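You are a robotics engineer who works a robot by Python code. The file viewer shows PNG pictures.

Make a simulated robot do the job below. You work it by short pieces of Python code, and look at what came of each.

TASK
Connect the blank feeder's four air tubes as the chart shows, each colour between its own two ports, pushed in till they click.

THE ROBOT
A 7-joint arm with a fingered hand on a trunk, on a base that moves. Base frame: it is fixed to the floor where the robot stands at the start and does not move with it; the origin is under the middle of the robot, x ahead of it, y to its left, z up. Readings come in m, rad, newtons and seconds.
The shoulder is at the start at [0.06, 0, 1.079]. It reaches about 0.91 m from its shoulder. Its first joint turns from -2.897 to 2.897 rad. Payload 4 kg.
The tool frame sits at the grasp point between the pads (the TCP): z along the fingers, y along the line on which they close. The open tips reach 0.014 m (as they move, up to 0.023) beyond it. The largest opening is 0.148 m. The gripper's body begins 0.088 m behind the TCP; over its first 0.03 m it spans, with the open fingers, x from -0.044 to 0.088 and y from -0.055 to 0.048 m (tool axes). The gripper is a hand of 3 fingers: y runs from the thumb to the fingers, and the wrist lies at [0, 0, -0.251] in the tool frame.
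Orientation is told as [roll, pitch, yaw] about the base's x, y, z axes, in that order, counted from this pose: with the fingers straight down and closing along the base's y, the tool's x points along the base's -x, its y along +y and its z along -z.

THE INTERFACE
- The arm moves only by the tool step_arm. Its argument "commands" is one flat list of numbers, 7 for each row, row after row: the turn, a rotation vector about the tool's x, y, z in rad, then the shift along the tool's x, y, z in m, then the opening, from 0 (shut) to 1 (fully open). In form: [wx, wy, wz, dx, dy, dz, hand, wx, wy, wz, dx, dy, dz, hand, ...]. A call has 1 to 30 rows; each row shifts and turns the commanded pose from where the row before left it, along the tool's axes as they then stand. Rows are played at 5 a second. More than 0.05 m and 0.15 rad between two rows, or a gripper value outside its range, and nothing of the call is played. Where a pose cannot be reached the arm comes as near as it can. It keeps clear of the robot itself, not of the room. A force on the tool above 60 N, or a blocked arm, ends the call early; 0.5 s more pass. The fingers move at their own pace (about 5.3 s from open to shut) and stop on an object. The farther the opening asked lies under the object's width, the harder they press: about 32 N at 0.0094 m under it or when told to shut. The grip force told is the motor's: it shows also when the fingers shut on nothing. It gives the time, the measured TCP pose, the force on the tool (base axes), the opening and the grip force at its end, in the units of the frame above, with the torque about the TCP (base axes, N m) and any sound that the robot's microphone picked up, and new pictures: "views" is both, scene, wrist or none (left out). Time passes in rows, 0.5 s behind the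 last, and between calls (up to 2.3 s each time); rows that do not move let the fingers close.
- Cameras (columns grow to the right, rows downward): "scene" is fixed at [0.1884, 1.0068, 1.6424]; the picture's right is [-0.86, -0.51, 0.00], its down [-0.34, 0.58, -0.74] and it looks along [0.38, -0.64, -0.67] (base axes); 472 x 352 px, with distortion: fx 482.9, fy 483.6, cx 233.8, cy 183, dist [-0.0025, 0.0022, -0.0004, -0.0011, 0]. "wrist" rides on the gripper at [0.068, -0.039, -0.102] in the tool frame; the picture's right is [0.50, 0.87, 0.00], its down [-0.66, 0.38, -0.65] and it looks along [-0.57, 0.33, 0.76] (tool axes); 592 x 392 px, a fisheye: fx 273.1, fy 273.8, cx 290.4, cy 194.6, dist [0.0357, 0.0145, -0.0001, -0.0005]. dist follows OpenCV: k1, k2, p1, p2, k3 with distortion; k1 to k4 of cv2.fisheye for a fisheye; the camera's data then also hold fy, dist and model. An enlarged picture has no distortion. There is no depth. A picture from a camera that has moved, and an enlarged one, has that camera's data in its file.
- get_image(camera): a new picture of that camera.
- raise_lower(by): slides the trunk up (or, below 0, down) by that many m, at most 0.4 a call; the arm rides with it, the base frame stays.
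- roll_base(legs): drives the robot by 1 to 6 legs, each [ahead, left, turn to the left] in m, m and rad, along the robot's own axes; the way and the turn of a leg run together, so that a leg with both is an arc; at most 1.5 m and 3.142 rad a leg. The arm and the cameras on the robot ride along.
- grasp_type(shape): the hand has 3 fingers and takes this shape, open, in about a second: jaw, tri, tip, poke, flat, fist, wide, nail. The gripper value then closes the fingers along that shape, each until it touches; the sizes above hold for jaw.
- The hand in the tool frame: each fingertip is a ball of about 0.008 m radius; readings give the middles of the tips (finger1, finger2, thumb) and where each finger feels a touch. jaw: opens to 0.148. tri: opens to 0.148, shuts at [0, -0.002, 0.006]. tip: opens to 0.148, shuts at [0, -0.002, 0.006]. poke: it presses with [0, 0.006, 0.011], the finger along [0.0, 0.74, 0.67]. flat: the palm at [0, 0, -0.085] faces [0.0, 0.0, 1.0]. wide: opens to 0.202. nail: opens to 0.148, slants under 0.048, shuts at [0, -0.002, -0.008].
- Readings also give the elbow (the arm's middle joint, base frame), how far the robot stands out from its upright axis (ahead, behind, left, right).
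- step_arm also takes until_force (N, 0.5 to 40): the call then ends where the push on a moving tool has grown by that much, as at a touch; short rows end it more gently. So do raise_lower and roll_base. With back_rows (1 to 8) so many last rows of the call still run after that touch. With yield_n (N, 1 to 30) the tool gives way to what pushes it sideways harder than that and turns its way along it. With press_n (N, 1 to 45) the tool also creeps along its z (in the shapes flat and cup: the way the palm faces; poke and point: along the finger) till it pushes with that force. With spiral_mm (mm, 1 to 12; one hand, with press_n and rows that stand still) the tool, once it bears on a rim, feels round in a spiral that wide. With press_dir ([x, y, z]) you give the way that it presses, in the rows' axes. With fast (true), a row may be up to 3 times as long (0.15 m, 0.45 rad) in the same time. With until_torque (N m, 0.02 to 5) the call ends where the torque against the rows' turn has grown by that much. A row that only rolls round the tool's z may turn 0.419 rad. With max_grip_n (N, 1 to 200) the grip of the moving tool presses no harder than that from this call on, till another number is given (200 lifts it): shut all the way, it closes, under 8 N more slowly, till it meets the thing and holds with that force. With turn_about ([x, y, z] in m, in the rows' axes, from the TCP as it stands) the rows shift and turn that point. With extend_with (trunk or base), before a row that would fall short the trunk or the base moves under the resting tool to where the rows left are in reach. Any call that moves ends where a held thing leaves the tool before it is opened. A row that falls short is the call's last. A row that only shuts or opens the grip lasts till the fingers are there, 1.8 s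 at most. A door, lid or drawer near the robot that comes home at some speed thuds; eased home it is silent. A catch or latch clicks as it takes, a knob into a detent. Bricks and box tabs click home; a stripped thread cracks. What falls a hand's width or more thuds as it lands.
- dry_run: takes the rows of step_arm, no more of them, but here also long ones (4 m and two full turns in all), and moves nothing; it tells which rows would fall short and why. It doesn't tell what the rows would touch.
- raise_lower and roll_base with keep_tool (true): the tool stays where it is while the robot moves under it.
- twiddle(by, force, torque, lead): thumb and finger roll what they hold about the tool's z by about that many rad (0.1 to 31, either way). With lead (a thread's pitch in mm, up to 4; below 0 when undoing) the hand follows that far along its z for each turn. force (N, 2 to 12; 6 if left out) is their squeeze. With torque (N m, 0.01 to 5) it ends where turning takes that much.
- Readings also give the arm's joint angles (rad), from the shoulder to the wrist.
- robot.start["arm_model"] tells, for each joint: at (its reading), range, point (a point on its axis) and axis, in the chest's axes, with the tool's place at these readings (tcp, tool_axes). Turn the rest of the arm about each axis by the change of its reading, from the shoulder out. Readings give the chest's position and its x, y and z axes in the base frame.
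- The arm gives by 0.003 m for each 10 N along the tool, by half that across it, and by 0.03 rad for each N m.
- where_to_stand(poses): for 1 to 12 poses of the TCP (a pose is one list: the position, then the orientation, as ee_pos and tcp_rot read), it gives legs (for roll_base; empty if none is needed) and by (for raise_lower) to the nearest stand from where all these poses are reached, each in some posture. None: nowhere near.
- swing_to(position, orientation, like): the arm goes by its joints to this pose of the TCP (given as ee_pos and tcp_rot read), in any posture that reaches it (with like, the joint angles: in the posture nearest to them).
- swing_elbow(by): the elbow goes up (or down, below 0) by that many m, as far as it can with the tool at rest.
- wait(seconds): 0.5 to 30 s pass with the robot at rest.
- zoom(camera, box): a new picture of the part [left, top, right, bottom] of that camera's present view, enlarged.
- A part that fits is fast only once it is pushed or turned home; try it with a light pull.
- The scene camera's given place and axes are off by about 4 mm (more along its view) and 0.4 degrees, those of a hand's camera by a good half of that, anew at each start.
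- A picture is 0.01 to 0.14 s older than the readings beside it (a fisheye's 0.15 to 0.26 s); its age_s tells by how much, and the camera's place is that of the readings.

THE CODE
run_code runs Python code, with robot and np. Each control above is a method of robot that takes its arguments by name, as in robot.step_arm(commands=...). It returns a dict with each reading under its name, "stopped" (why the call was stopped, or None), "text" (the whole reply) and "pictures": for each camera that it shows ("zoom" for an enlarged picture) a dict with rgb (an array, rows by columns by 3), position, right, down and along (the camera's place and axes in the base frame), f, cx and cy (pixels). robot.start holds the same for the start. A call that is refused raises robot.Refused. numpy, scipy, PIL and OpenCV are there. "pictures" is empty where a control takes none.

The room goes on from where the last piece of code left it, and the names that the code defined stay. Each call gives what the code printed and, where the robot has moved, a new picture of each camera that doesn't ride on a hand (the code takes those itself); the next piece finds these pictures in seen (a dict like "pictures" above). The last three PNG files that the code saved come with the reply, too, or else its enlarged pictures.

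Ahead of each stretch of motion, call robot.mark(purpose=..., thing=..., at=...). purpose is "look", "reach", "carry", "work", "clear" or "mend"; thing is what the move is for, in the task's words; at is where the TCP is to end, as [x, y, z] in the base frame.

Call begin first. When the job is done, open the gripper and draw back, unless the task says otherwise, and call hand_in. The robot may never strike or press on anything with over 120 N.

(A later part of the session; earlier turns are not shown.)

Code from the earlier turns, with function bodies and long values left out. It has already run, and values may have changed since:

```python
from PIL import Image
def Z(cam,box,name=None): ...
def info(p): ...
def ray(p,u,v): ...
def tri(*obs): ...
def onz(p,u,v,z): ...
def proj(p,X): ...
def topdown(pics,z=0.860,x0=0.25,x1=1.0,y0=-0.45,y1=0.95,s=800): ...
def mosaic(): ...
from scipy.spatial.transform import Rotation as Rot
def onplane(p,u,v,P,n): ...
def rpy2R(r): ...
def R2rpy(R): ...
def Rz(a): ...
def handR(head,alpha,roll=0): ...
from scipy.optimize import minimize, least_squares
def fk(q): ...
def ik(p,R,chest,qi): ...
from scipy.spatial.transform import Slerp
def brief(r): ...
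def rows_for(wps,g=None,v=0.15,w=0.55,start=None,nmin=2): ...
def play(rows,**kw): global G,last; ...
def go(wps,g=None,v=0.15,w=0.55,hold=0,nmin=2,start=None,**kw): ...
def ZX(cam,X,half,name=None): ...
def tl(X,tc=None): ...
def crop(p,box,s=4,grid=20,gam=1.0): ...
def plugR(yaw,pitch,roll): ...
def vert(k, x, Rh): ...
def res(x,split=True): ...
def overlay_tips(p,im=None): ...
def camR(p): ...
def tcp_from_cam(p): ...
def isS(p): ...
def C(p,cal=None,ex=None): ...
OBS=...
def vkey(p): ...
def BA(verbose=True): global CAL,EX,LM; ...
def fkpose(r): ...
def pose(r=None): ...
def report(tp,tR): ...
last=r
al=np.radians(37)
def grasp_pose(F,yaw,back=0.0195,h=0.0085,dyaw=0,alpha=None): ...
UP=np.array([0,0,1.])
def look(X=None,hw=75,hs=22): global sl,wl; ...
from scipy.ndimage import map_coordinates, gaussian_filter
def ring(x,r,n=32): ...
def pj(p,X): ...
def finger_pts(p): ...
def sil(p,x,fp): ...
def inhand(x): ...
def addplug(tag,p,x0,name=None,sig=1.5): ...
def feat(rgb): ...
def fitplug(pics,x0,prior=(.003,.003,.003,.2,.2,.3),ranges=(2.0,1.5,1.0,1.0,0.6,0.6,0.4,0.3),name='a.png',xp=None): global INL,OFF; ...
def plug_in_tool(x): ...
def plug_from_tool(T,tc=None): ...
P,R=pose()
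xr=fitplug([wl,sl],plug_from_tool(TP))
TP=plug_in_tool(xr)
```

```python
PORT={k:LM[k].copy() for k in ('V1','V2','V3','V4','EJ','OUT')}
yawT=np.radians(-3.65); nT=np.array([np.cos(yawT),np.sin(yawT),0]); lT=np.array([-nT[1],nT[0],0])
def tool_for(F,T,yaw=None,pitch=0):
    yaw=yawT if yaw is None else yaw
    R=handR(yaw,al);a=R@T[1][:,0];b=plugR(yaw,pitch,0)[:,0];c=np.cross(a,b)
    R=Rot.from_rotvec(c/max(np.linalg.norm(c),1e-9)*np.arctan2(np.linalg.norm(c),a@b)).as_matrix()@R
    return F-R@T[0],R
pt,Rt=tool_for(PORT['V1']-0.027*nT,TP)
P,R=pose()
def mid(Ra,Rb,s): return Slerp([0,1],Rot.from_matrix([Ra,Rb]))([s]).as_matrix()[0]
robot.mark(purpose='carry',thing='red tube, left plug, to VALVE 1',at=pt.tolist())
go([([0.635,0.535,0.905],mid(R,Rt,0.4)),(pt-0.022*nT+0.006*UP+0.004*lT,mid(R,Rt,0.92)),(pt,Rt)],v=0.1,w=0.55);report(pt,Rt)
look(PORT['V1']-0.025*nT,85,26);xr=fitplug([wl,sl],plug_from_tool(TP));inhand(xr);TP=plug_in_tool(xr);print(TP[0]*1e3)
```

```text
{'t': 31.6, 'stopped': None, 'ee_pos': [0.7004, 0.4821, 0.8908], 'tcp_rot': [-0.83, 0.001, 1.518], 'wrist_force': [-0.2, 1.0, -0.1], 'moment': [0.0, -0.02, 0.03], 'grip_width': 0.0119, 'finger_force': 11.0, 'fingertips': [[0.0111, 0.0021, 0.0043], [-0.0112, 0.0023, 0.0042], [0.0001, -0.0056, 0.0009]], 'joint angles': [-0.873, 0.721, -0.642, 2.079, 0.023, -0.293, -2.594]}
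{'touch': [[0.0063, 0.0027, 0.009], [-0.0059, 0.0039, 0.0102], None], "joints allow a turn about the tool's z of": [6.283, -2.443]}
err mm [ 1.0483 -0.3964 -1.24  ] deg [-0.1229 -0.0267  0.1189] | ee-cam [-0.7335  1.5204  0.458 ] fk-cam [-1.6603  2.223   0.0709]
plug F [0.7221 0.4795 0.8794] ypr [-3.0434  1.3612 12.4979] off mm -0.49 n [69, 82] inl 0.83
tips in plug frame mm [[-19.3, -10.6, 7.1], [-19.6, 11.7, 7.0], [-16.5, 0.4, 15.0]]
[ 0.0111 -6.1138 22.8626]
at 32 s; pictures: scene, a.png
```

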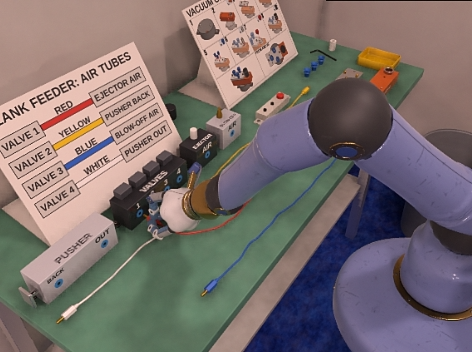

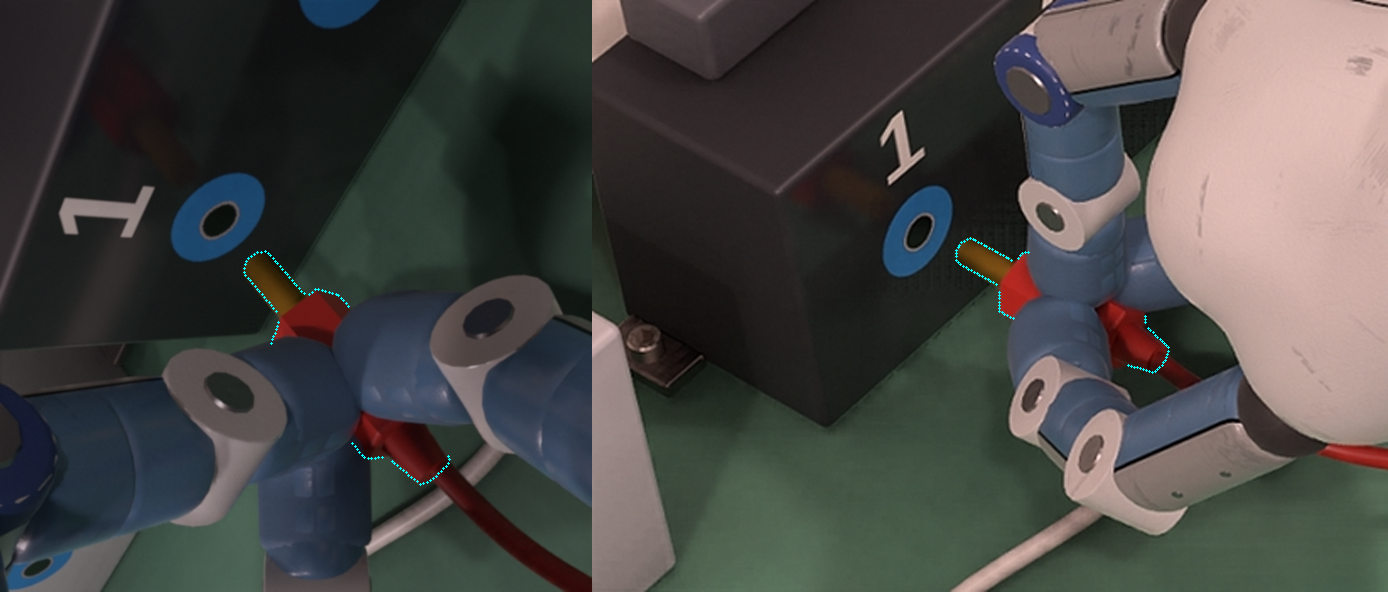

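```python
def findport(p,X,dbg=None):
    q=C(p);im=feat(p['rgb']);X=np.array(X,float);fp=finger_pts(q) if 'tips' in q else None
    a=np.arange(90)*2*np.pi/90;D=np.outer(np.cos(a),lT)+np.outer(np.sin(a),UP);r0=0.0088
    for rg in (0.004,0.002,0.001):
        t=np.arange(r0-rg,r0+rg,0.00005);Q=pj(q,(X+D[:,None]*t[None,:,None]).reshape(-1,3)).reshape(90,-1,2)
        b=map_coordinates(im[...,1]-im[...,0],[Q[...,1],Q[...,0]],order=1,mode='nearest');g=-gaussian_filter(np.gradient(b,axis=1),(0,3))
        j=g.argmax(1);ok=(g.max(1)>0.4*np.median(g.max(1)))&(j>0)&(j<len(t)-1);pts=np.c_[np.cos(a),np.sin(a)][ok]*t[j][ok,None]
        s=least_squares(lambda y:(np.linalg.norm(pts-y[:2],axis=1)-y[2])/(rg*0.1),[0,0,r0],loss='cauchy',x_scale=1e-3)
        X=X+s.x[0]*lT+s.x[1]*UP;r0=s.x[2]
    u=proj(q,X);print('  port px',u,'r %.2f'%(r0*1e3),'n',np.sum(np.abs(s.fun)<2));return u
def portfix(name,add=True):
    uw=findport(wl,PORT[name]);us=findport(sl,PORT[name])
    if add: OBS.extend([(name,wl,*uw,1.0),(name,sl,*us,1.0)])
    X,e=tri((C(wl),*uw),(C(sl),*us));o,d=ray(C(wl),*uw);X=o+d*((X-o)@d);print('port',X,'miss mm %.2f'%(2e3*e[0]));return X
def offs(x,X):
    a=plugR(*x[3:6])[:,0];tip=x[:3]+0.0148*a;d=tip-X
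    print('tip rel port mm: along %.2f left %.2f up %.2f | yaw %.1f pitch %.1f | gap %.2f'%(d@nT*1e3,d@lT*1e3,d[2]*1e3,np.degrees(x[3]-yawT),np.degrees(x[4]),(X-x[:3])@nT*1e3))
Xp=portfix('V1');offs(xr,Xp)
```

```text
port px [218.8014 218.5785] r 9.85 n 90
  port px [192.8826 136.5463] r 10.22 n 70
port [0.7488 0.4785 0.8792] miss mm 0.28
tip rel port mm: along -11.94 left -0.57 up 0.58 | yaw 0.6 pitch 1.4 | gap 26.73
at 32 s; pictures: none, as the robot has not moved
```

```python
def aim(x,X,gap,rot=True,extra=np.zeros(3)):
    P,R=pose();a=plugR(*x[3:6])[:,0];c=np.cross(a,nT);dR=Rot.from_rotvec(c if rot else c*0).as_matrix()
    tip=x[:3]+0.0148*a;tt=X+(0.0148-gap)*nT+extra
    return tt+dR@(P-tip),dR@R
def check(name,add=False):
    global xr,TP,Xp
    look(PORT[name]-0.02*nT,85,26);xr=fitplug([wl,sl],plug_from_tool(TP));inhand(xr);TP=plug_in_tool(xr);Xp=portfix(name,add);offs(xr,Xp)
robot.mark(purpose='work',thing='red tube, left plug, into VALVE 1',at=aim(xr,Xp,0)[0].tolist())
a1=aim(xr,Xp,0.021);a2=aim(xr,Xp,0.0165)
go([a1,a2],v=0.015);report(*a2);check('V1')
```

```text
{'t': 32.8, 'stopped': None, 'ee_pos': [0.7103, 0.4823, 0.8913], 'tcp_rot': [-0.805, -0.004, 1.503], 'wrist_force': [0.7, 0.3, -0.2], 'moment': [0.0, 0.01, -0.01], 'grip_width': 0.0119, 'finger_force': 11.3, 'fingertips': [[0.0111, 0.0021, 0.0043], [-0.0112, 0.0023, 0.0042], [0.0001, -0.0056, 0.0009]], 'joint angles': [-0.831, 0.723, -0.614, 2.028, 0.002, -0.236, -2.58]}
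{'touch': [[0.0065, 0.0029, 0.0083], [-0.0061, 0.0043, 0.01], None], "joints allow a turn about the tool's z of": [6.283, -2.443]}
err mm [-0.5644  0.618   0.1085] deg [ 0.3928  0.0697 -0.2618] | ee-cam [-0.8524  0.4779  0.6393] fk-cam [-1.5161 -0.154  -0.7421]
plug F [0.7316 0.4801 0.8799] ypr [-4.0536  0.5838 12.7975] off mm 0.07 n [76, 77] inl 0.86
tips in plug frame mm [[-19.1, -10.7, 6.6], [-19.4, 11.6, 6.6], [-16.2, 0.3, 14.5]]
  port px [215.7575 244.3886] r 9.84 n 80
  port px [206.241  143.5524] r 10.07 n 67
port [0.748  0.4796 0.8809] miss mm 0.67
tip rel port mm: along -1.56 left -0.60 up -0.86 | yaw -0.4 pitch 0.6 | gap 16.36
at 33 s; pictures: scene, a.png
```

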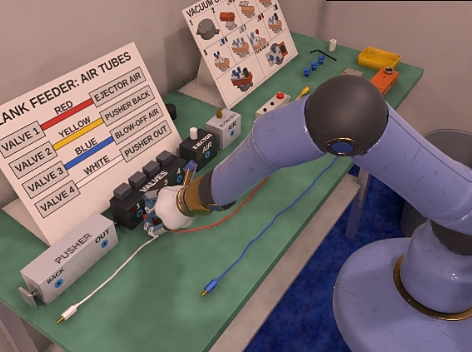

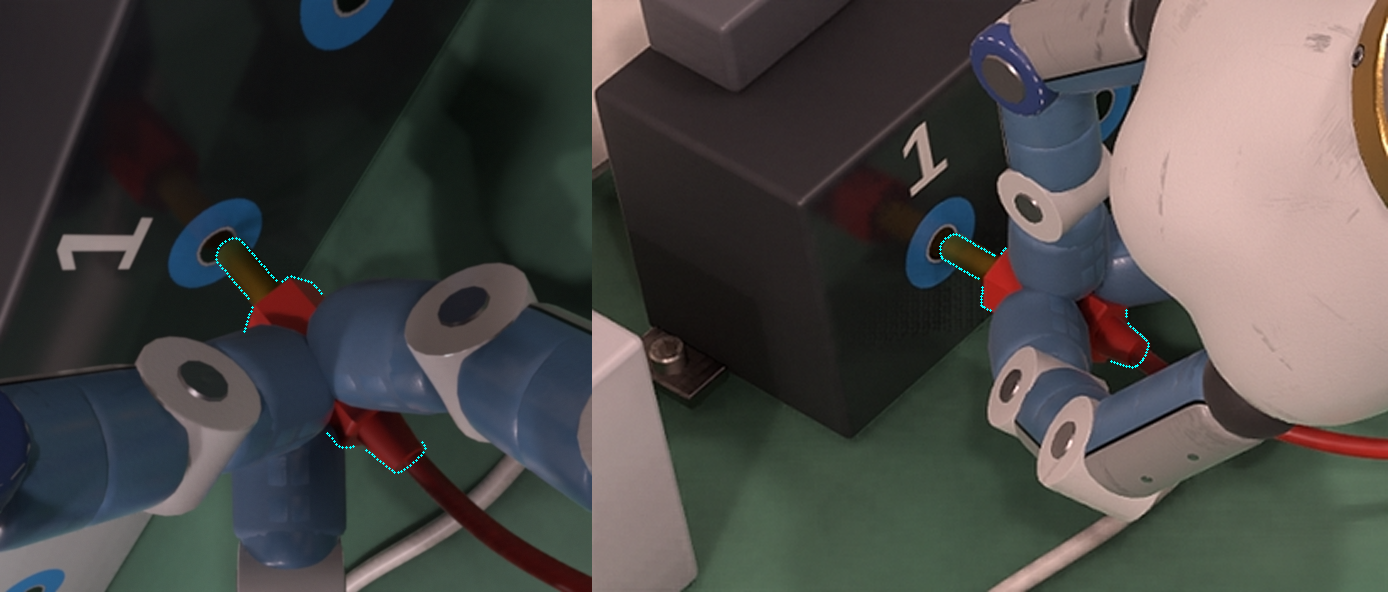

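```python
a1=aim(xr,Xp,0.0155,False,-0.0002*UP);a2=aim(xr,Xp,0.0,False,-0.0002*UP)
go([a1,a2],v=0.008,until_force=4);report(*a2);check('V1')
```

```text
{'t': 34.9, 'stopped': 'stopped in row 7: the held thing left the tool; the commanded pose is now the measured one', 'ee_pos': [0.7143, 0.4825, 0.891], 'tcp_rot': [-0.805, -0.004, 1.503], 'wrist_force': [-1.3, 0.4, -0.9], 'moment': [0.0, 0.04, -0.01], 'grip_width': 0.0122, 'finger_force': 11.0, 'fingertips': [[0.0111, 0.0021, 0.0043], [-0.0112, 0.0023, 0.0042], [0.0001, -0.0056, 0.0009]], 'joint angles': [-0.822, 0.73, -0.609, 2.007, -0.003, -0.222, -2.574]}
{'touch': [[0.0061, 0.0046, 0.0095], [-0.0061, 0.0034, 0.0103], None], "joints allow a turn about the tool's z of": [6.283, -2.443], 'stopped in row 7': 'the held thing left the tool; the commanded pose is now the measured one'}
err mm [-10.9905   1.2234   0.6043] deg [ 0.0524 -0.0422  0.0236] | ee-cam [-2.921  -0.3886 -1.7066] fk-cam [-2.6691 -0.3422 -2.5514]
plug F [0.7379 0.4813 0.8818] ypr [-4.4524  2.2855 10.3777] off mm 1.01 n [66, 66] inl 0.84
tips in plug frame mm [[-19.7, -11.3, 6.6], [-20.1, 11.0, 6.6], [-16.6, -0.3, 14.4]]
  port px [200.1029 241.4879] r 9.86 n 78
  port px [206.2077 143.4616] r 10.05 n 67
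port [0.7479 0.4802 0.8823] miss mm 1.39
tip rel port mm: along 4.67 left 0.28 up 0.11 | yaw -0.8 pitch 2.3 | gap 10.12
at 35 s; pictures: scene, a.png
```

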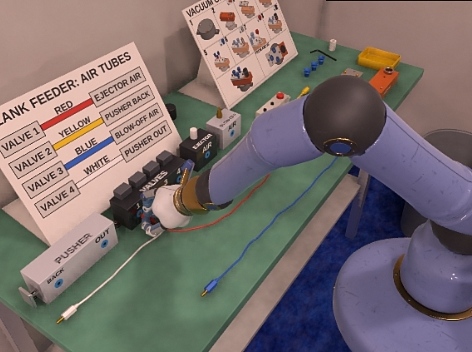

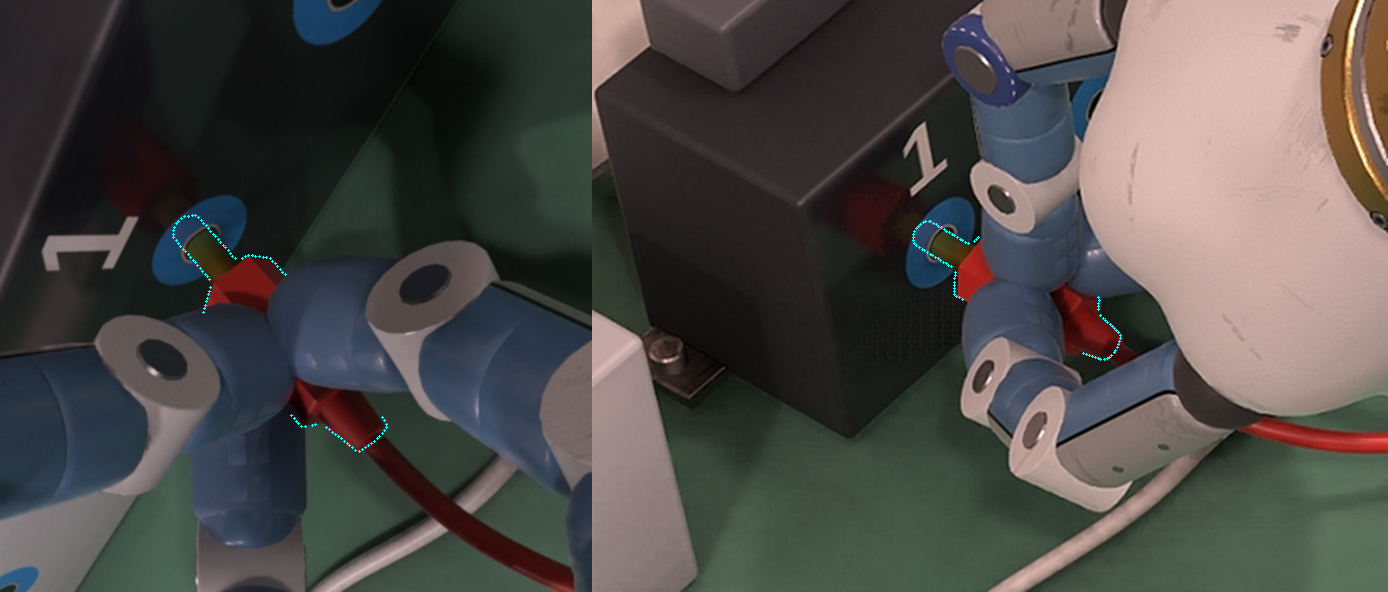

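```python
P,R=pose()
go([(P+0.012*nT,R)],v=0.008,until_force=9);check('V1')
```

```text
{'t': 37.2, 'stopped': None, 'ee_pos': [0.7273, 0.4807, 0.8922], 'tcp_rot': [-0.805, -0.004, 1.503], 'wrist_force': [-0.5, -0.4, 3.0], 'moment': [0.0, 0.0, -0.02], 'grip_width': 0.0122, 'finger_force': 9.4, 'fingertips': [[0.0102, 0.0036, 0.0042], [-0.0112, 0.0041, 0.0049], [-0.0001, -0.0112, 0.0049]], 'joint angles': [-0.789, 0.74, -0.59, 1.963, -0.023, -0.202, -2.569]}
{'touch': [[0.0054, 0.0064, 0.0128], [-0.0077, 0.007, 0.0127], None], "joints allow a turn about the tool's z of": [6.283, -2.443]}
plug F [0.75   0.4802 0.8786] ypr [-5.3362 -2.8502 24.6594] off mm -0.29 n [42, 46] inl 0.76
tips in plug frame mm [[-21.9, -10.8, 6.6], [-22.3, 10.6, 5.8], [-11.9, -0.3, 17.3]]
  port px [202.0118 236.6405] r 10.21 n 42
  port px [208.9616 141.2668] r 11.15 n 26
port [0.7459 0.4796 0.8822] miss mm 0.23
tip rel port mm: along 18.87 left 0.39 up -4.32 | yaw -1.7 pitch -2.9 | gap -4.10
at 37 s; pictures: scene, a.png
```

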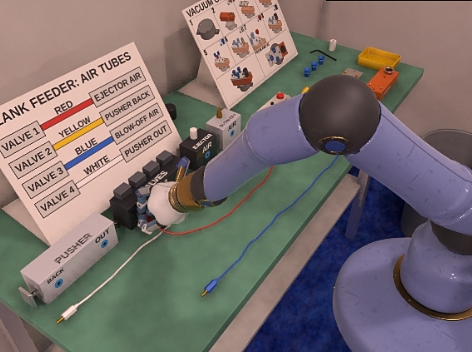

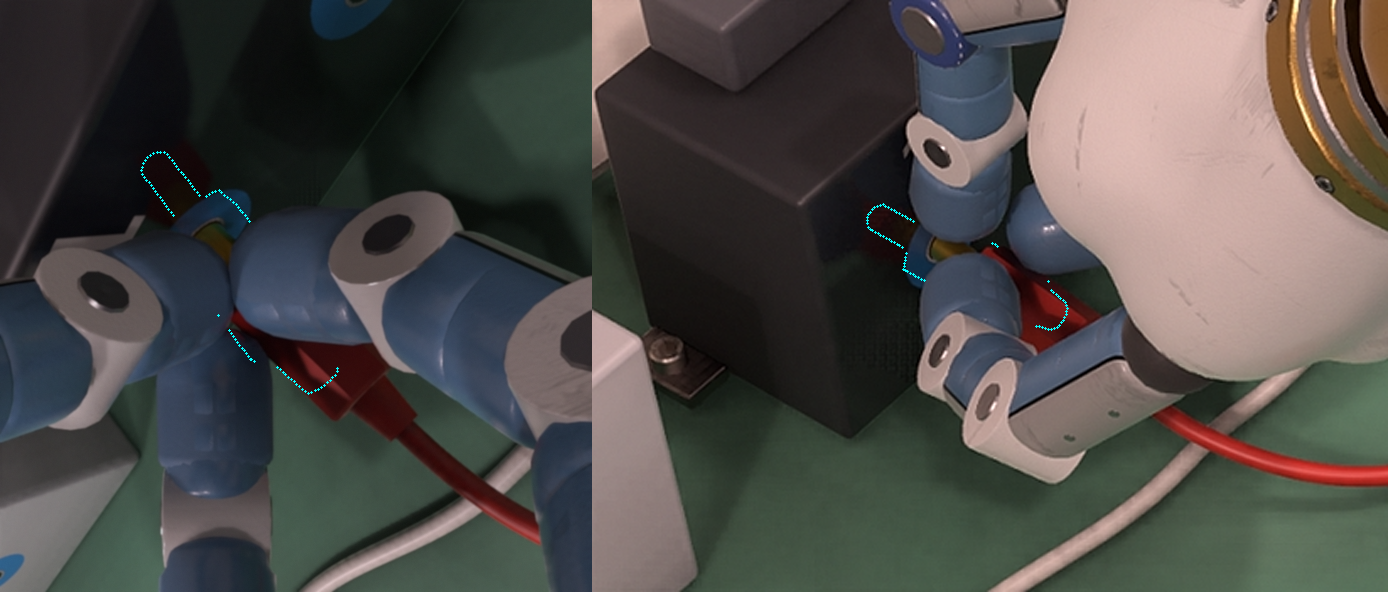

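```python
print(last['text'])
look(PORT['V1']-0.025*nT,65,19)
Image.fromarray(crop(wl,[100,100,500,500],s=2.5,grid=50,gam=0.6)).save('b.png')
Image.fromarray(crop(sl,[60,30,420,330],s=3,grid=50,gam=0.6)).save('c.png')
best=None
for pit in (0,10,20):
  for dep in (0.002,0.005):
    a=plugR(yawT,np.radians(pit),0)[:,0];x=fitplug([wl,sl],np.r_[PORT['V1']+a*(dep-0.0148),yawT,np.radians(pit),0.2],name=None);print(pit,dep,INL,x[:3],np.degrees(x[3:]))
    if best is None or INL>best[0]: best=(INL,x)
xr=fitplug([wl,sl],best[1]);inhand(xr);offs(xr,PORT['V1'])
```

```text
t: 37.2
ee_pos: [0.7273, 0.4807, 0.8922]
tcp_rot: [-0.805, -0.004, 1.503]
wrist_force: [-0.5, -0.4, 3.0]
moment: [0.0, 0.0, -0.02]
grip_width: 0.0122
finger_force: 9.4
shape: jaw
fingertips: [[0.0102, 0.0036, 0.0042], [-0.0112, 0.0041, 0.0049], [-0.0001, -0.0112, 0.0049]]
touch: [[0.0054, 0.0064, 0.0128], [-0.0077, 0.007, 0.0127], -]
joint angles: [-0.789, 0.74, -0.59, 1.963, -0.023, -0.202, -2.569]
elbow: [0.331, 0.5228, 1.306]
joints allow a turn about the tool's z of: [6.283, -2.443]
trunk travel left (down, up): [-0.514, 0.076]
robot x, y, heading: [0.0814, 0.3611, 0.001]
stands out: [0.667, 0.325, 0.338, 0.324]
chest position: [0.0802, 0.3601, 1.0788]
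chest axes: [[1.0, -0.0001, 0.0001], [0.0001, 1.0, -0.0001], [-0.0001, 0.0001, 1.0]]
0 0.002 75 [0.7367 0.4797 0.8793] [0.735  0.0357 8.4723]
0 0.005 96 [0.7372 0.4812 0.8781] [-3.1254  9.1421 10.1466]
10 0.002 98 [0.7372 0.4812 0.8781] [-3.1572  9.2112  8.9257]
10 0.005 98 [0.7372 0.4812 0.8781] [-3.1355  9.1929  9.3999]
20 0.002 51 [0.7378 0.4796 0.8759] [ 0.746  15.8686  2.9262]
20 0.005 66 [0.738  0.4798 0.8758] [ 0.4168 14.8883  8.1048]
plug F [0.7372 0.4812 0.8781] ypr [-3.1406  9.2016  9.3324] off mm -0.81 n [58, 41] inl 0.99
tips in plug frame mm [[-7.7, -10.3, 9.6], [-7.4, 11.1, 8.8], [4.7, -0.2, 17.9]]
tip rel port mm: along 3.62 left 1.70 up 0.51 | yaw 0.5 pitch 9.2 | gap 10.99
at 37 s; pictures: b.png, c.png, a.png
```

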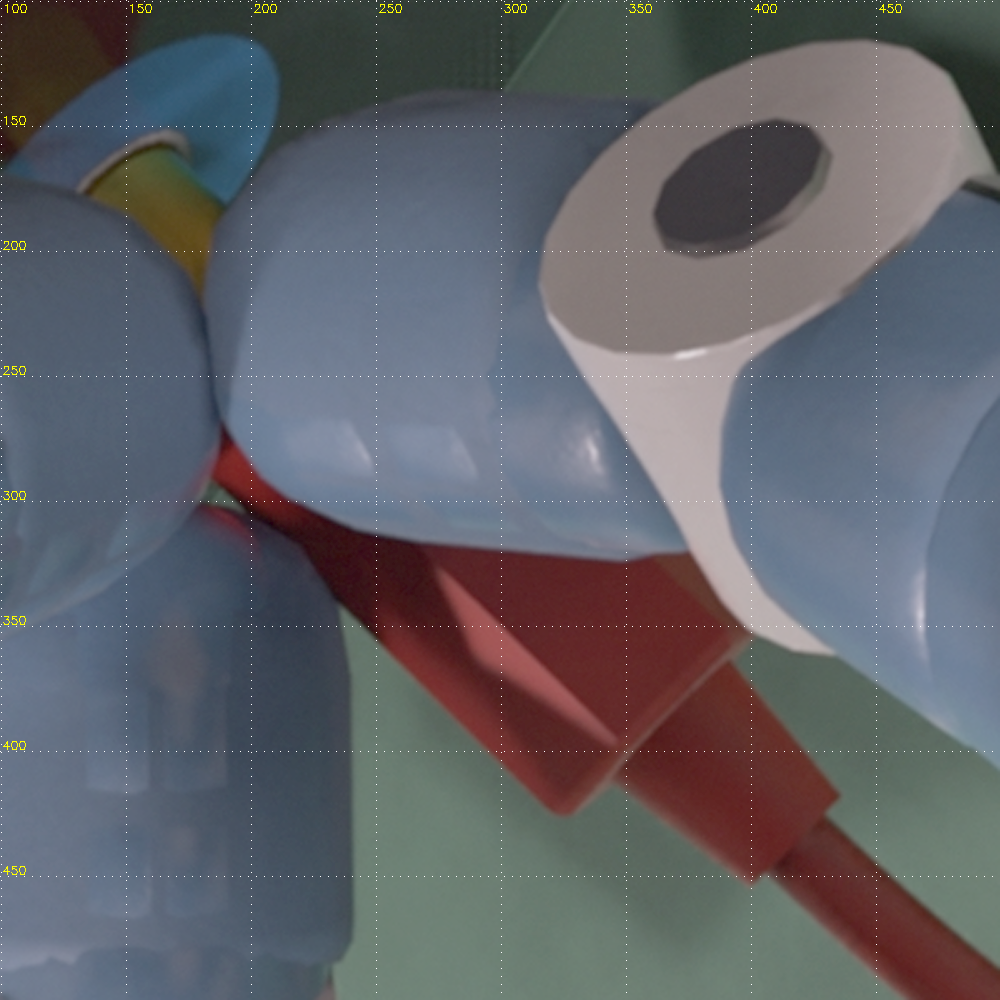

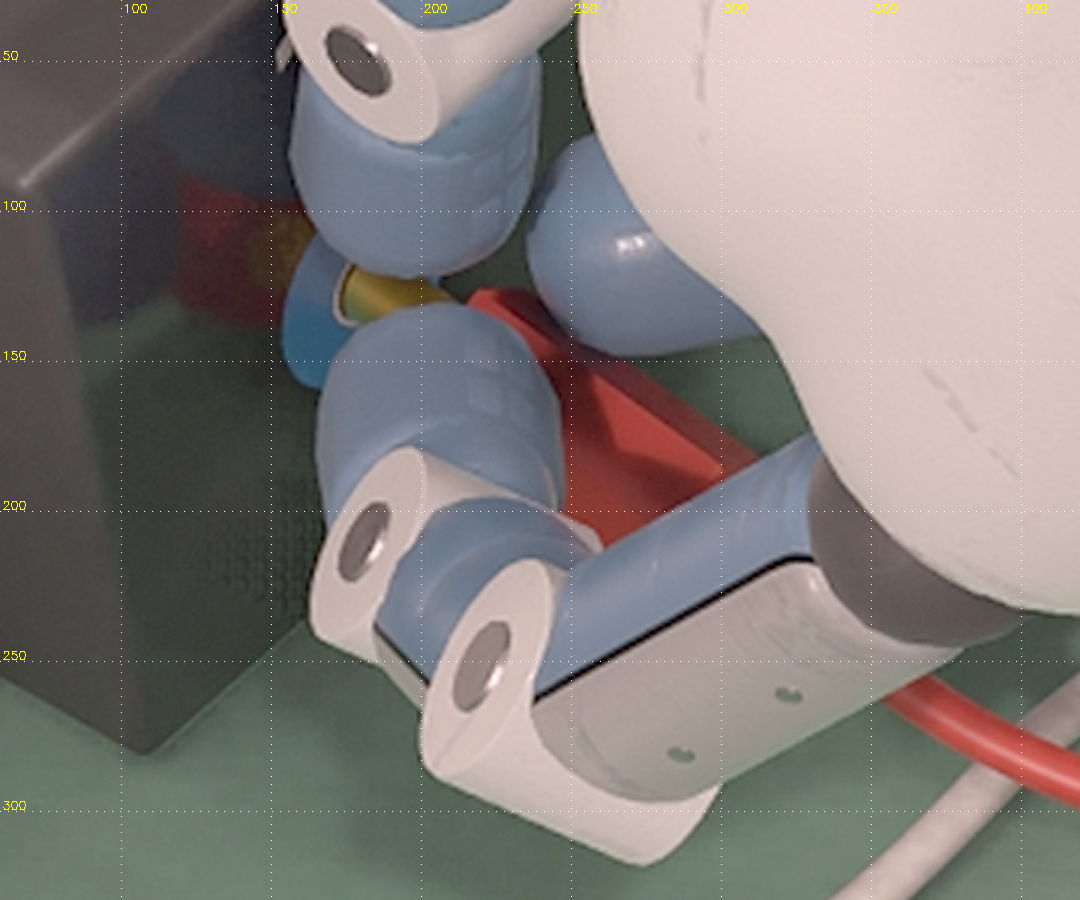

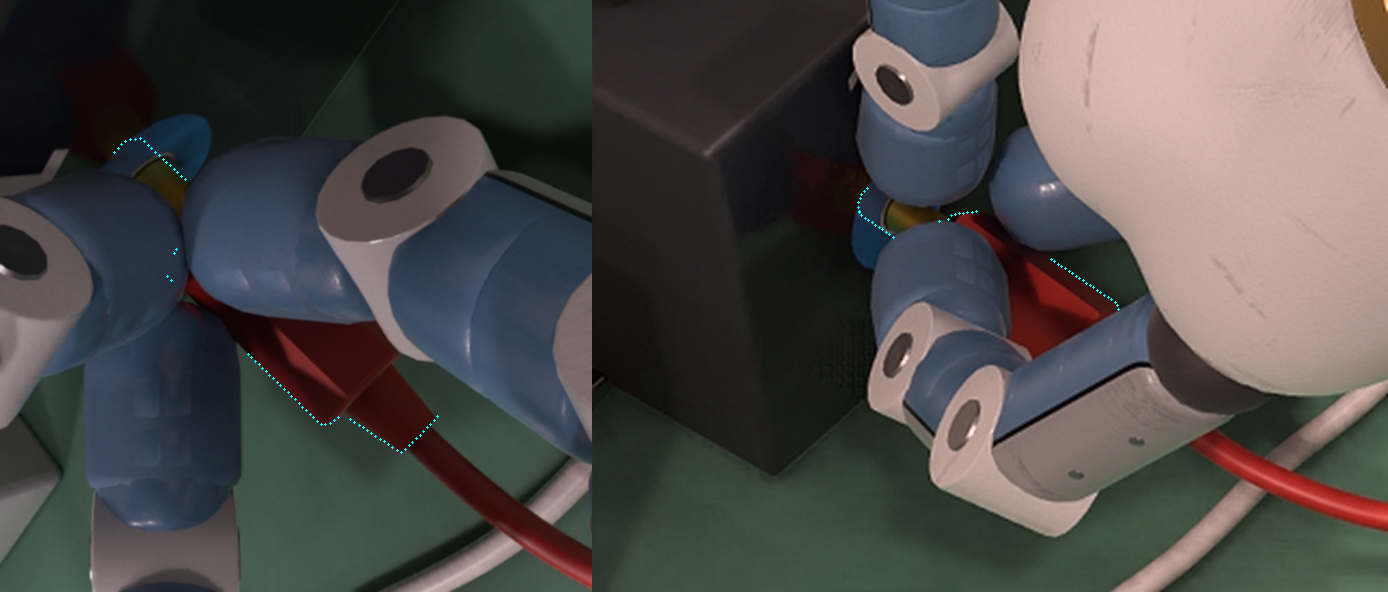

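```python
AT=np.radians(20)
def tripod_pose(X,gap,back=0.018,dz=0,alpha=None):
    R=handR(yawT,AT if alpha is None else alpha);return X-(gap+back)*nT+dz*UP-R@[0,0,0.006],R
PORT['V1']=np.array([0.748,0.4797,0.8805])
pt,Rt=tripod_pose(PORT['V1'],0.011,dz=-0.002)
robot.mark(purpose='reach',thing='red tube, left plug, three-finger hold',at=pt.tolist())
P,R=pose()
rows=rows_for([(P-0.004*nT+0.0015*UP,R),(P-0.011*nT+0.001*UP,mid(R,Rt,0.3)),(pt,Rt)],g=0.17,v=0.015,w=0.3)
play(rows);report(pt,Rt)
look(PORT['V1']-0.025*nT,75,24);xr=fitplug([wl,sl],xr);inhand(xr);offs(xr,PORT['V1'])
```

```text
{'t': 39.7, 'stopped': None, 'ee_pos': [0.7128, 0.4831, 0.8806], 'tcp_rot': [-1.223, 0.005, 1.508], 'wrist_force': [-0.3, 0.2, -0.7], 'moment': [0.0, -0.02, -0.01], 'grip_width': 0.0247, 'finger_force': 0.0, 'fingertips': [[0.0183, 0.0108, 0.0064], [-0.018, 0.0098, 0.0054], [-0.0009, -0.0204, 0.0063]], 'joint angles': [-1.063, 1.063, -0.766, 2.138, 0.382, -0.799, -2.538]}
{"joints allow a turn about the tool's z of": [6.283, -2.094]}
err mm [ 0.5581  0.4102 -0.6393] deg [-0.1617  0.0296  0.0746] | ee-cam [-1.7853  1.177   1.0308] fk-cam [-1.6824  1.3342  0.3621]
plug F [0.7362 0.4804 0.8773] ypr [-3.3115  7.0915  6.8158] off mm -1.43 n [135, 117] inl 0.94
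tips in plug frame mm [[-21.1, -17.7, -7.1], [-21.3, 18.6, -5.9], [-6.9, 1.5, 20.6]]
tip rel port mm: along 2.84 left 0.06 up -1.38 | yaw 0.3 pitch 7.1 | gap 11.85
at 40 s; pictures: scene, a.png
```

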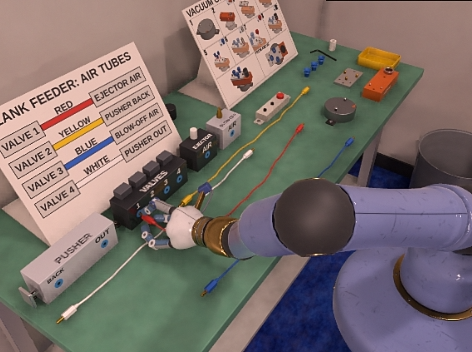

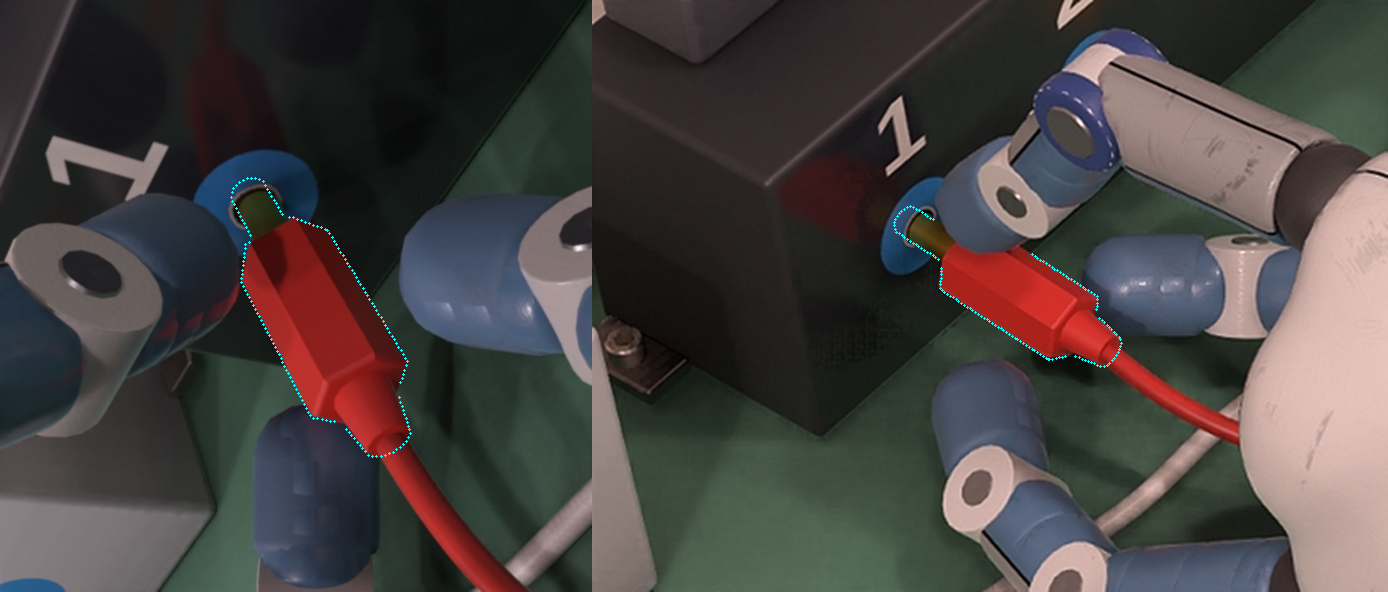

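```python
P,R=pose()
go([(P-0.0015*nT+0.0018*UP-0.0005*lT,R)],g=0.0,hold=2,max_grip_n=18)
look(PORT['V1']-0.025*nT,75,24);xr=fitplug([wl,sl],xr);inhand(xr);offs(xr,PORT['V1'])
```

```text
{'t': 40.9, 'stopped': None, 'ee_pos': [0.7112, 0.4828, 0.8824], 'tcp_rot': [-1.223, 0.003, 1.508], 'wrist_force': [0.0, 0.4, 1.6], 'moment': [-0.01, -0.06, 0.01], 'grip_width': 0.0095, 'finger_force': 18.0, 'fingertips': [[0.0121, 0.0051, 0.0054], [-0.0114, 0.0056, 0.0054], [-0.0005, -0.0092, 0.0051]], 'joint angles': [-1.066, 1.058, -0.768, 2.145, 0.382, -0.801, -2.538]}
{'mean force': [-0.26, -0.15, 0.04], 'touch': [[0.0068, 0.0053, 0.0049], [-0.0068, 0.0051, 0.005], [0.0003, -0.0064, 0.0079]], "joints allow a turn about the tool's z of": [6.283, -2.094]}
plug F [0.7352 0.4798 0.8812] ypr [-2.5565  5.7634  4.1391] off mm 2.41 n [43, 60] inl 0.89
tips in plug frame mm [[-19.6, -11.0, -2.5], [-19.4, 12.5, -3.0], [-13.4, 1.6, 10.5]]
tip rel port mm: along 1.97 left -0.48 up 2.16 | yaw 1.1 pitch 5.8 | gap 12.75
at 41 s; pictures: scene, a.png
```

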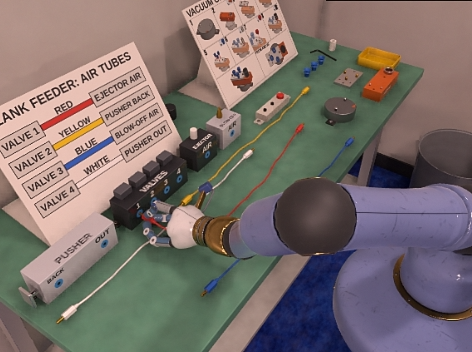

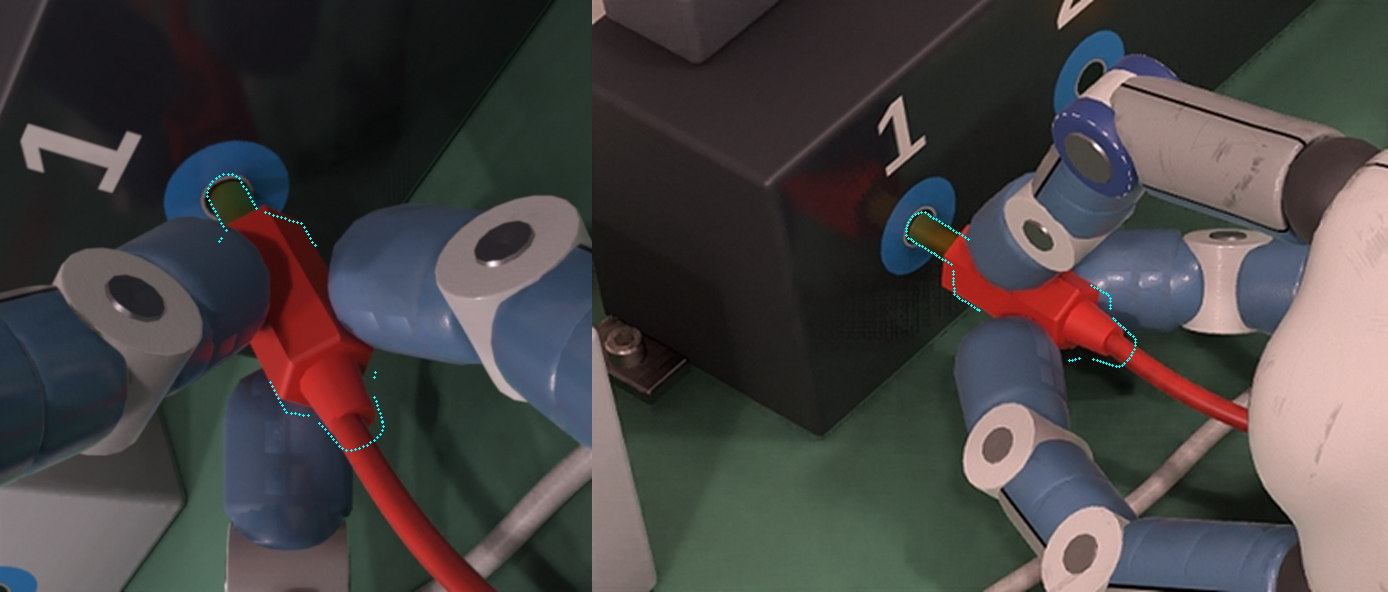

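```python
_sil=sil;FACE=None
def sil(p,x,fp):
    o,sc=_sil(p,x,fp)
    if FACE is not None:
        Rp=plugR(*x[3:6]);o=[q for q in o if (x[:3]+Rp@q[0]-FACE)@nT<-0.002]
    return o,sc
def fit_inhole(name,deps=(0.003,0.005,0.007),pits=(-6,0,6),roll=None,yaws=(0,)):
    global FACE,xr
    FACE=PORT[name];look(PORT[name]-0.022*nT,75,24);best=None
    for pit in pits:
      for yw in yaws:
        for dep in deps:
            a=plugR(yawT+np.radians(yw),np.radians(pit),0)[:,0]
            try: x=fitplug([wl,sl],np.r_[PORT[name]+a*(dep-0.0148),yawT+np.radians(yw),np.radians(pit),xr[5] if roll is None else roll],name=None,ranges=(2,1.5,1,.6,.3))
            except Exception as e: continue
            if best is None or INL>best[0]: best=(INL,x)
    xr=fitplug([wl,sl],best[1],ranges=(1.5,1,.6,.4,.3));inhand(xr);offs(xr,PORT[name]);FACE=None
fit_inhole('V1')
```

```text
plug F [0.7374 0.4801 0.881 ] ypr [-2.2162  5.1681  9.2097] off mm 1.39 n [54, 73] inl 0.94
tips in plug frame mm [[-21.8, -11.3, -2.3], [-21.4, 12.2, -2.8], [-15.7, 1.3, 10.8]]
tip rel port mm: along 4.17 left 0.07 up 1.80 | yaw 1.4 pitch 5.2 | gap 10.56
at 41 s; pictures: a.png
```

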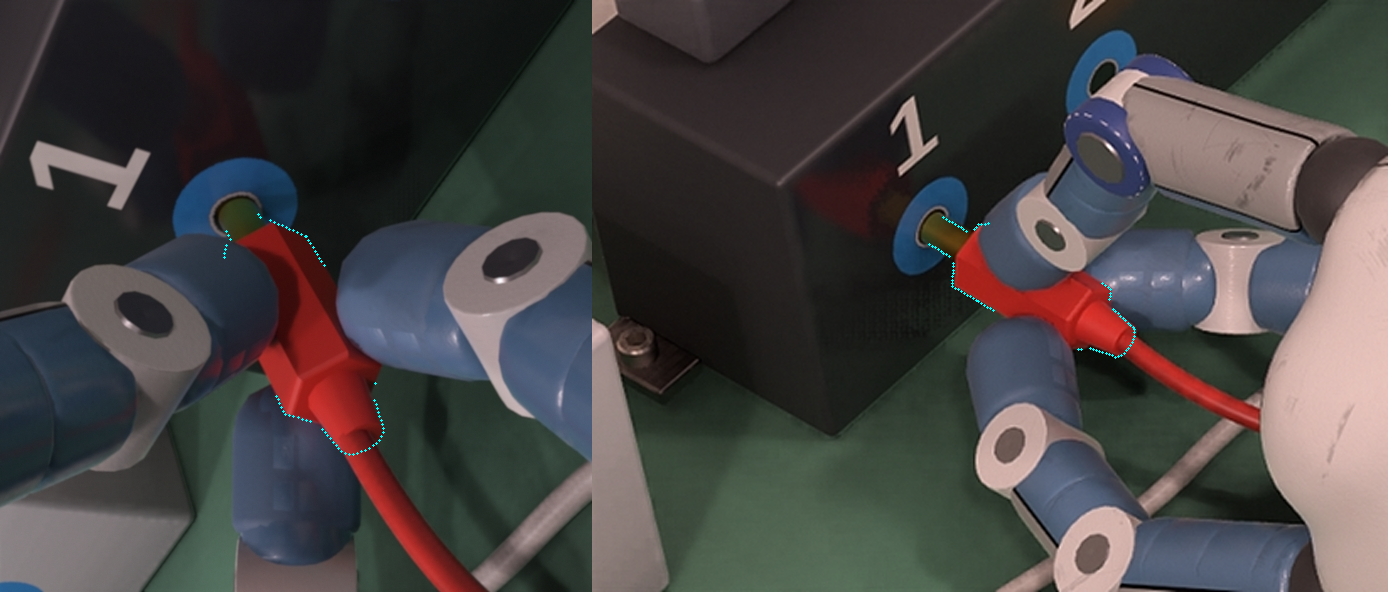

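```python
def level(name,frac=0.8):
    P,R=pose();a=plugR(*xr[3:6])[:,0];dR=Rot.from_rotvec(np.cross(a,nT)*frac).as_matrix();X=PORT[name]+0.002*nT
    return X+dR@(P-X),dR@R
p1,R1=level('V1')
robot.mark(purpose='work',thing='red tube, left plug, into VALVE 1',at=(p1+0.013*nT).tolist())
go([(p1+0.001*nT,R1),(p1+0.013*nT,R1)],v=0.008,w=0.15,until_force=18,max_grip_n=28);print(last['text'])
fit_inhole('V1',deps=(0.005,0.008,0.011,0.014),pits=(0,))
```

```text
{'t': 43.5, 'stopped': None, 'ee_pos': [0.7209, 0.4826, 0.886], 'tcp_rot': [-1.148, 0.001, 1.489], 'wrist_force': [-10.3, 1.1, 1.1], 'moment': [-0.01, 0.0, -0.02], 'grip_width': 0.0108, 'finger_force': 27.6, 'fingertips': [[0.0116, 0.0061, 0.0047], [-0.011, 0.007, 0.0048], [0.0007, -0.0072, 0.0047]], 'joint angles': [-1.04, 1.002, -0.775, 2.103, 0.318, -0.67, -2.545]}
{'touch': [[0.0076, 0.0061, 0.0043], [-0.008, 0.0062, 0.0046], [0.001, -0.0037, 0.0061]], "joints allow a turn about the tool's z of": [6.283, -2.269]}
t: 43.5
ee_pos: [0.7209, 0.4826, 0.886]
tcp_rot: [-1.148, 0.001, 1.489]
wrist_force: [-10.3, 1.1, 1.1]
moment: [-0.01, 0.0, -0.02]
grip_width: 0.0108
finger_force: 27.6
shape: jaw
fingertips: [[0.0116, 0.0061, 0.0047], [-0.011, 0.007, 0.0048], [0.0007, -0.0072, 0.0047]]
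touch: [[0.0076, 0.0061, 0.0043], [-0.008, 0.0062, 0.0046], [0.001, -0.0037, 0.0061]]
joint angles: [-1.04, 1.002, -0.775, 2.103, 0.318, -0.67, -2.545]
elbow: [0.3119, 0.6026, 1.2375]
joints allow a turn about the tool's z of: [6.283, -2.269]
trunk travel left (down, up): [-0.514, 0.076]
robot x, y, heading: [0.0813, 0.3611, 0.001]
stands out: [0.659, 0.325, 0.338, 0.324]
chest position: [0.0799, 0.3592, 1.0798]
chest axes: [[1.0, 0.0001, 0.001], [-0.0001, 1.0, -0.0002], [-0.001, 0.0002, 1.0]]
plug F [0.7424 0.4807 0.8805] ypr [-3.6017 -0.9062 11.295 ] off mm 0.10 n [47, 54] inl 0.97
tips in plug frame mm [[-19.3, -11.3, -2.4], [-19.2, 11.3, -3.3], [-13.8, -0.5, 9.8]]
tip rel port mm: along 9.18 left 0.66 up -0.22 | yaw 0.0 pitch -0.9 | gap 5.62
at 43 s; pictures: scene, a.png
```

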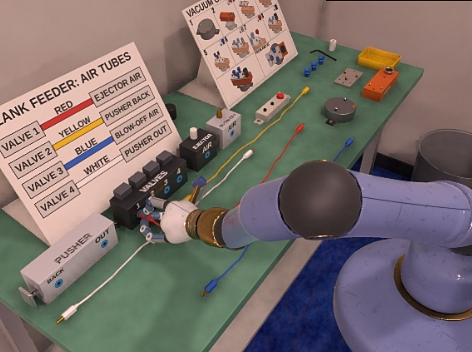

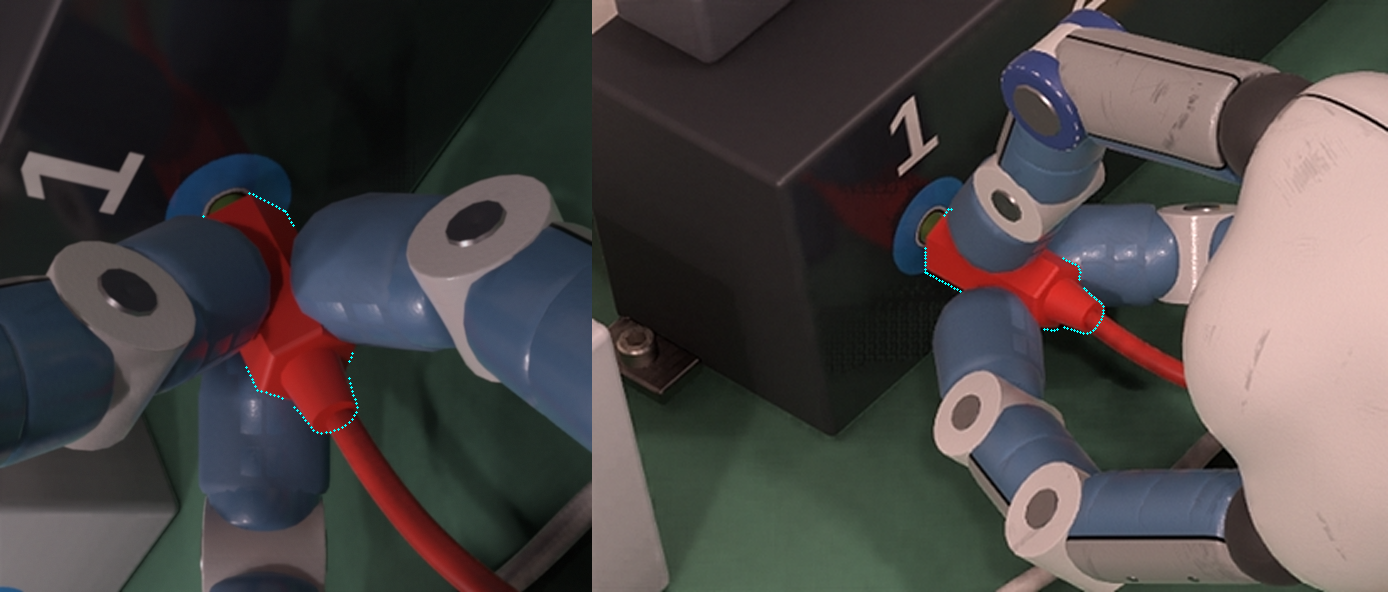

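```python
P,R=pose()
go([(P+0.010*nT,R)],v=0.008,until_force=15,max_grip_n=32);print(last['text'])
fit_inhole('V1',deps=(0.010,0.012,0.0145),pits=(0,))
```

```text
{'t': 45.4, 'stopped': None, 'ee_pos': [0.7265, 0.4816, 0.8849], 'tcp_rot': [-1.143, 0.0, 1.49], 'wrist_force': [-19.6, -0.5, 3.6], 'moment': [0.01, 0.03, -0.04], 'grip_width': 0.0113, 'finger_force': 32.6, 'fingertips': [[0.0116, 0.0061, 0.0047], [-0.011, 0.007, 0.0048], [0.0001, -0.006, 0.0024]], 'joint angles': [-1.018, 1.002, -0.764, 2.079, 0.312, -0.658, -2.559]}
{'touch': [[0.0064, 0.0055, 0.0042], [-0.0068, 0.006, 0.0039], [-0.0003, -0.0031, 0.0044]], "joints allow a turn about the tool's z of": [6.283, -2.269], 'heard': 'snap'}
t: 45.4
ee_pos: [0.7265, 0.4816, 0.8849]
tcp_rot: [-1.143, 0.0, 1.49]
wrist_force: [-19.6, -0.5, 3.6]
moment: [0.01, 0.03, -0.04]
grip_width: 0.0113
finger_force: 32.6
shape: jaw
fingertips: [[0.0116, 0.0061, 0.0047], [-0.011, 0.007, 0.0048], [0.0001, -0.006, 0.0024]]
touch: [[0.0064, 0.0055, 0.0042], [-0.0068, 0.006, 0.0039], [-0.0003, -0.0031, 0.0044]]
joint angles: [-1.018, 1.002, -0.764, 2.079, 0.312, -0.658, -2.559]
elbow: [0.32, 0.5981, 1.2418]
joints allow a turn about the tool's z of: [6.283, -2.269]
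trunk travel left (down, up): [-0.514, 0.076]
robot x, y, heading: [0.0813, 0.3611, 0.001]
stands out: [0.664, 0.325, 0.338, 0.324]
chest position: [0.0783, 0.3605, 1.0804]
chest axes: [[1.0, 0.0001, 0.0019], [-0.0001, 1.0, -0.0001], [-0.0019, 0.0001, 1.0]]
heard: snap
plug F [0.7472 0.4798 0.8801] ypr [-3.7644 -0.3896  9.0241] off mm -0.21 n [38, 41] inl 0.96
tips in plug frame mm [[-18.9, -12.0, -1.3], [-18.9, 10.6, -2.2], [-15.9, -0.5, 10.7]]
tip rel port mm: along 13.97 left 0.06 up -0.49 | yaw -0.1 pitch -0.4 | gap 0.83
at 45 s; pictures: scene, a.png
```

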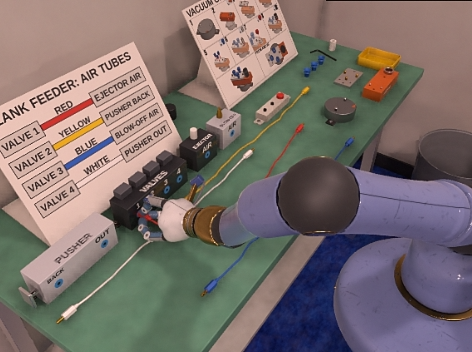

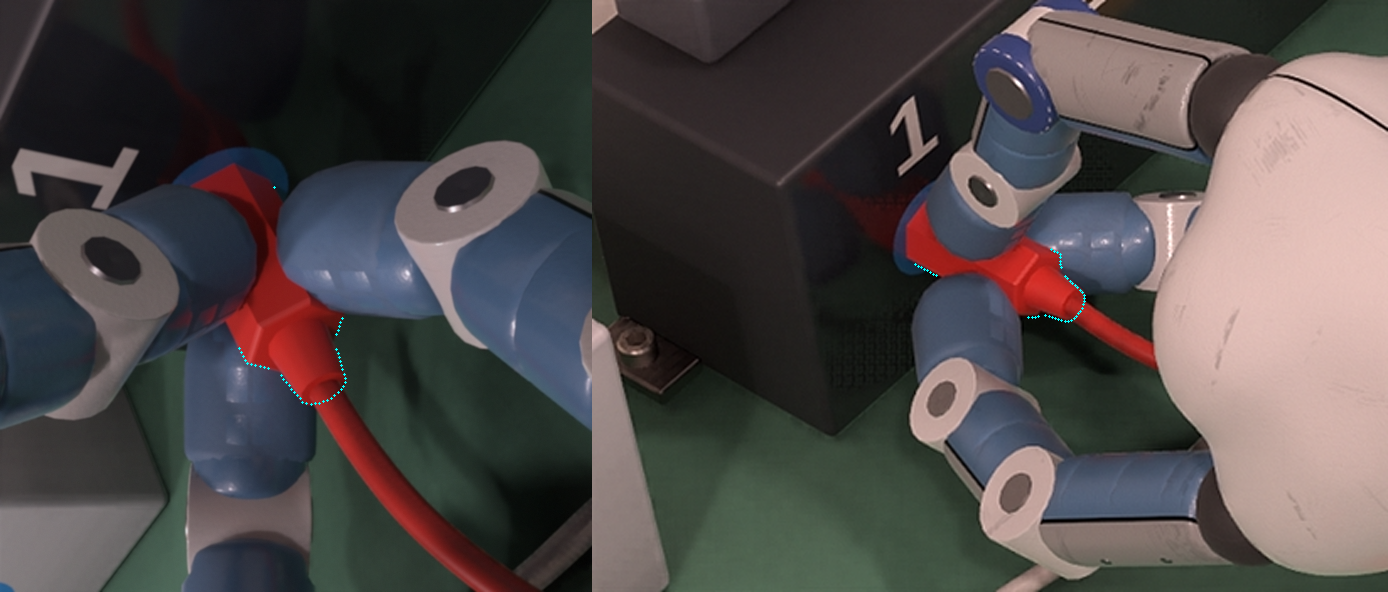

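```python
P,R=pose()
go([(P-0.010*nT,R)],v=0.012,hold=2)
fit_inhole('V1',deps=(0.012,0.0145),pits=(0,))
```

```text
{'t': 46.9, 'stopped': None, 'ee_pos': [0.7261, 0.4827, 0.8856], 'tcp_rot': [-1.152, -0.001, 1.491], 'wrist_force': [2.1, 0.0, 3.8], 'moment': [0.01, -0.04, 0.01], 'grip_width': 0.0112, 'finger_force': 31.7, 'fingertips': [[0.0123, 0.004, 0.0054], [-0.0112, 0.0058, 0.0047], [0.0001, -0.006, 0.0024]], 'joint angles': [-1.026, 1.002, -0.766, 2.091, 0.319, -0.672, -2.555]}
{'mean force': [1.77, -0.07, 3.08], 'touch': [[0.0066, 0.0039, 0.0051], [-0.0065, 0.0062, 0.0041], [-0.0001, -0.0032, 0.0057]], "joints allow a turn about the tool's z of": [6.283, -2.269]}
plug F [0.7464 0.4801 0.8797] ypr [-3.5982 -0.2977  7.2258] off mm -0.85 n [35, 41] inl 0.97
tips in plug frame mm [[-17.2, -11.5, -0.2], [-18.1, 12.0, -1.5], [-15.7, 0.7, 10.2]]
tip rel port mm: along 13.16 left 0.27 up -0.88 | yaw 0.1 pitch -0.3 | gap 1.64
at 47 s; pictures: scene, a.png
```

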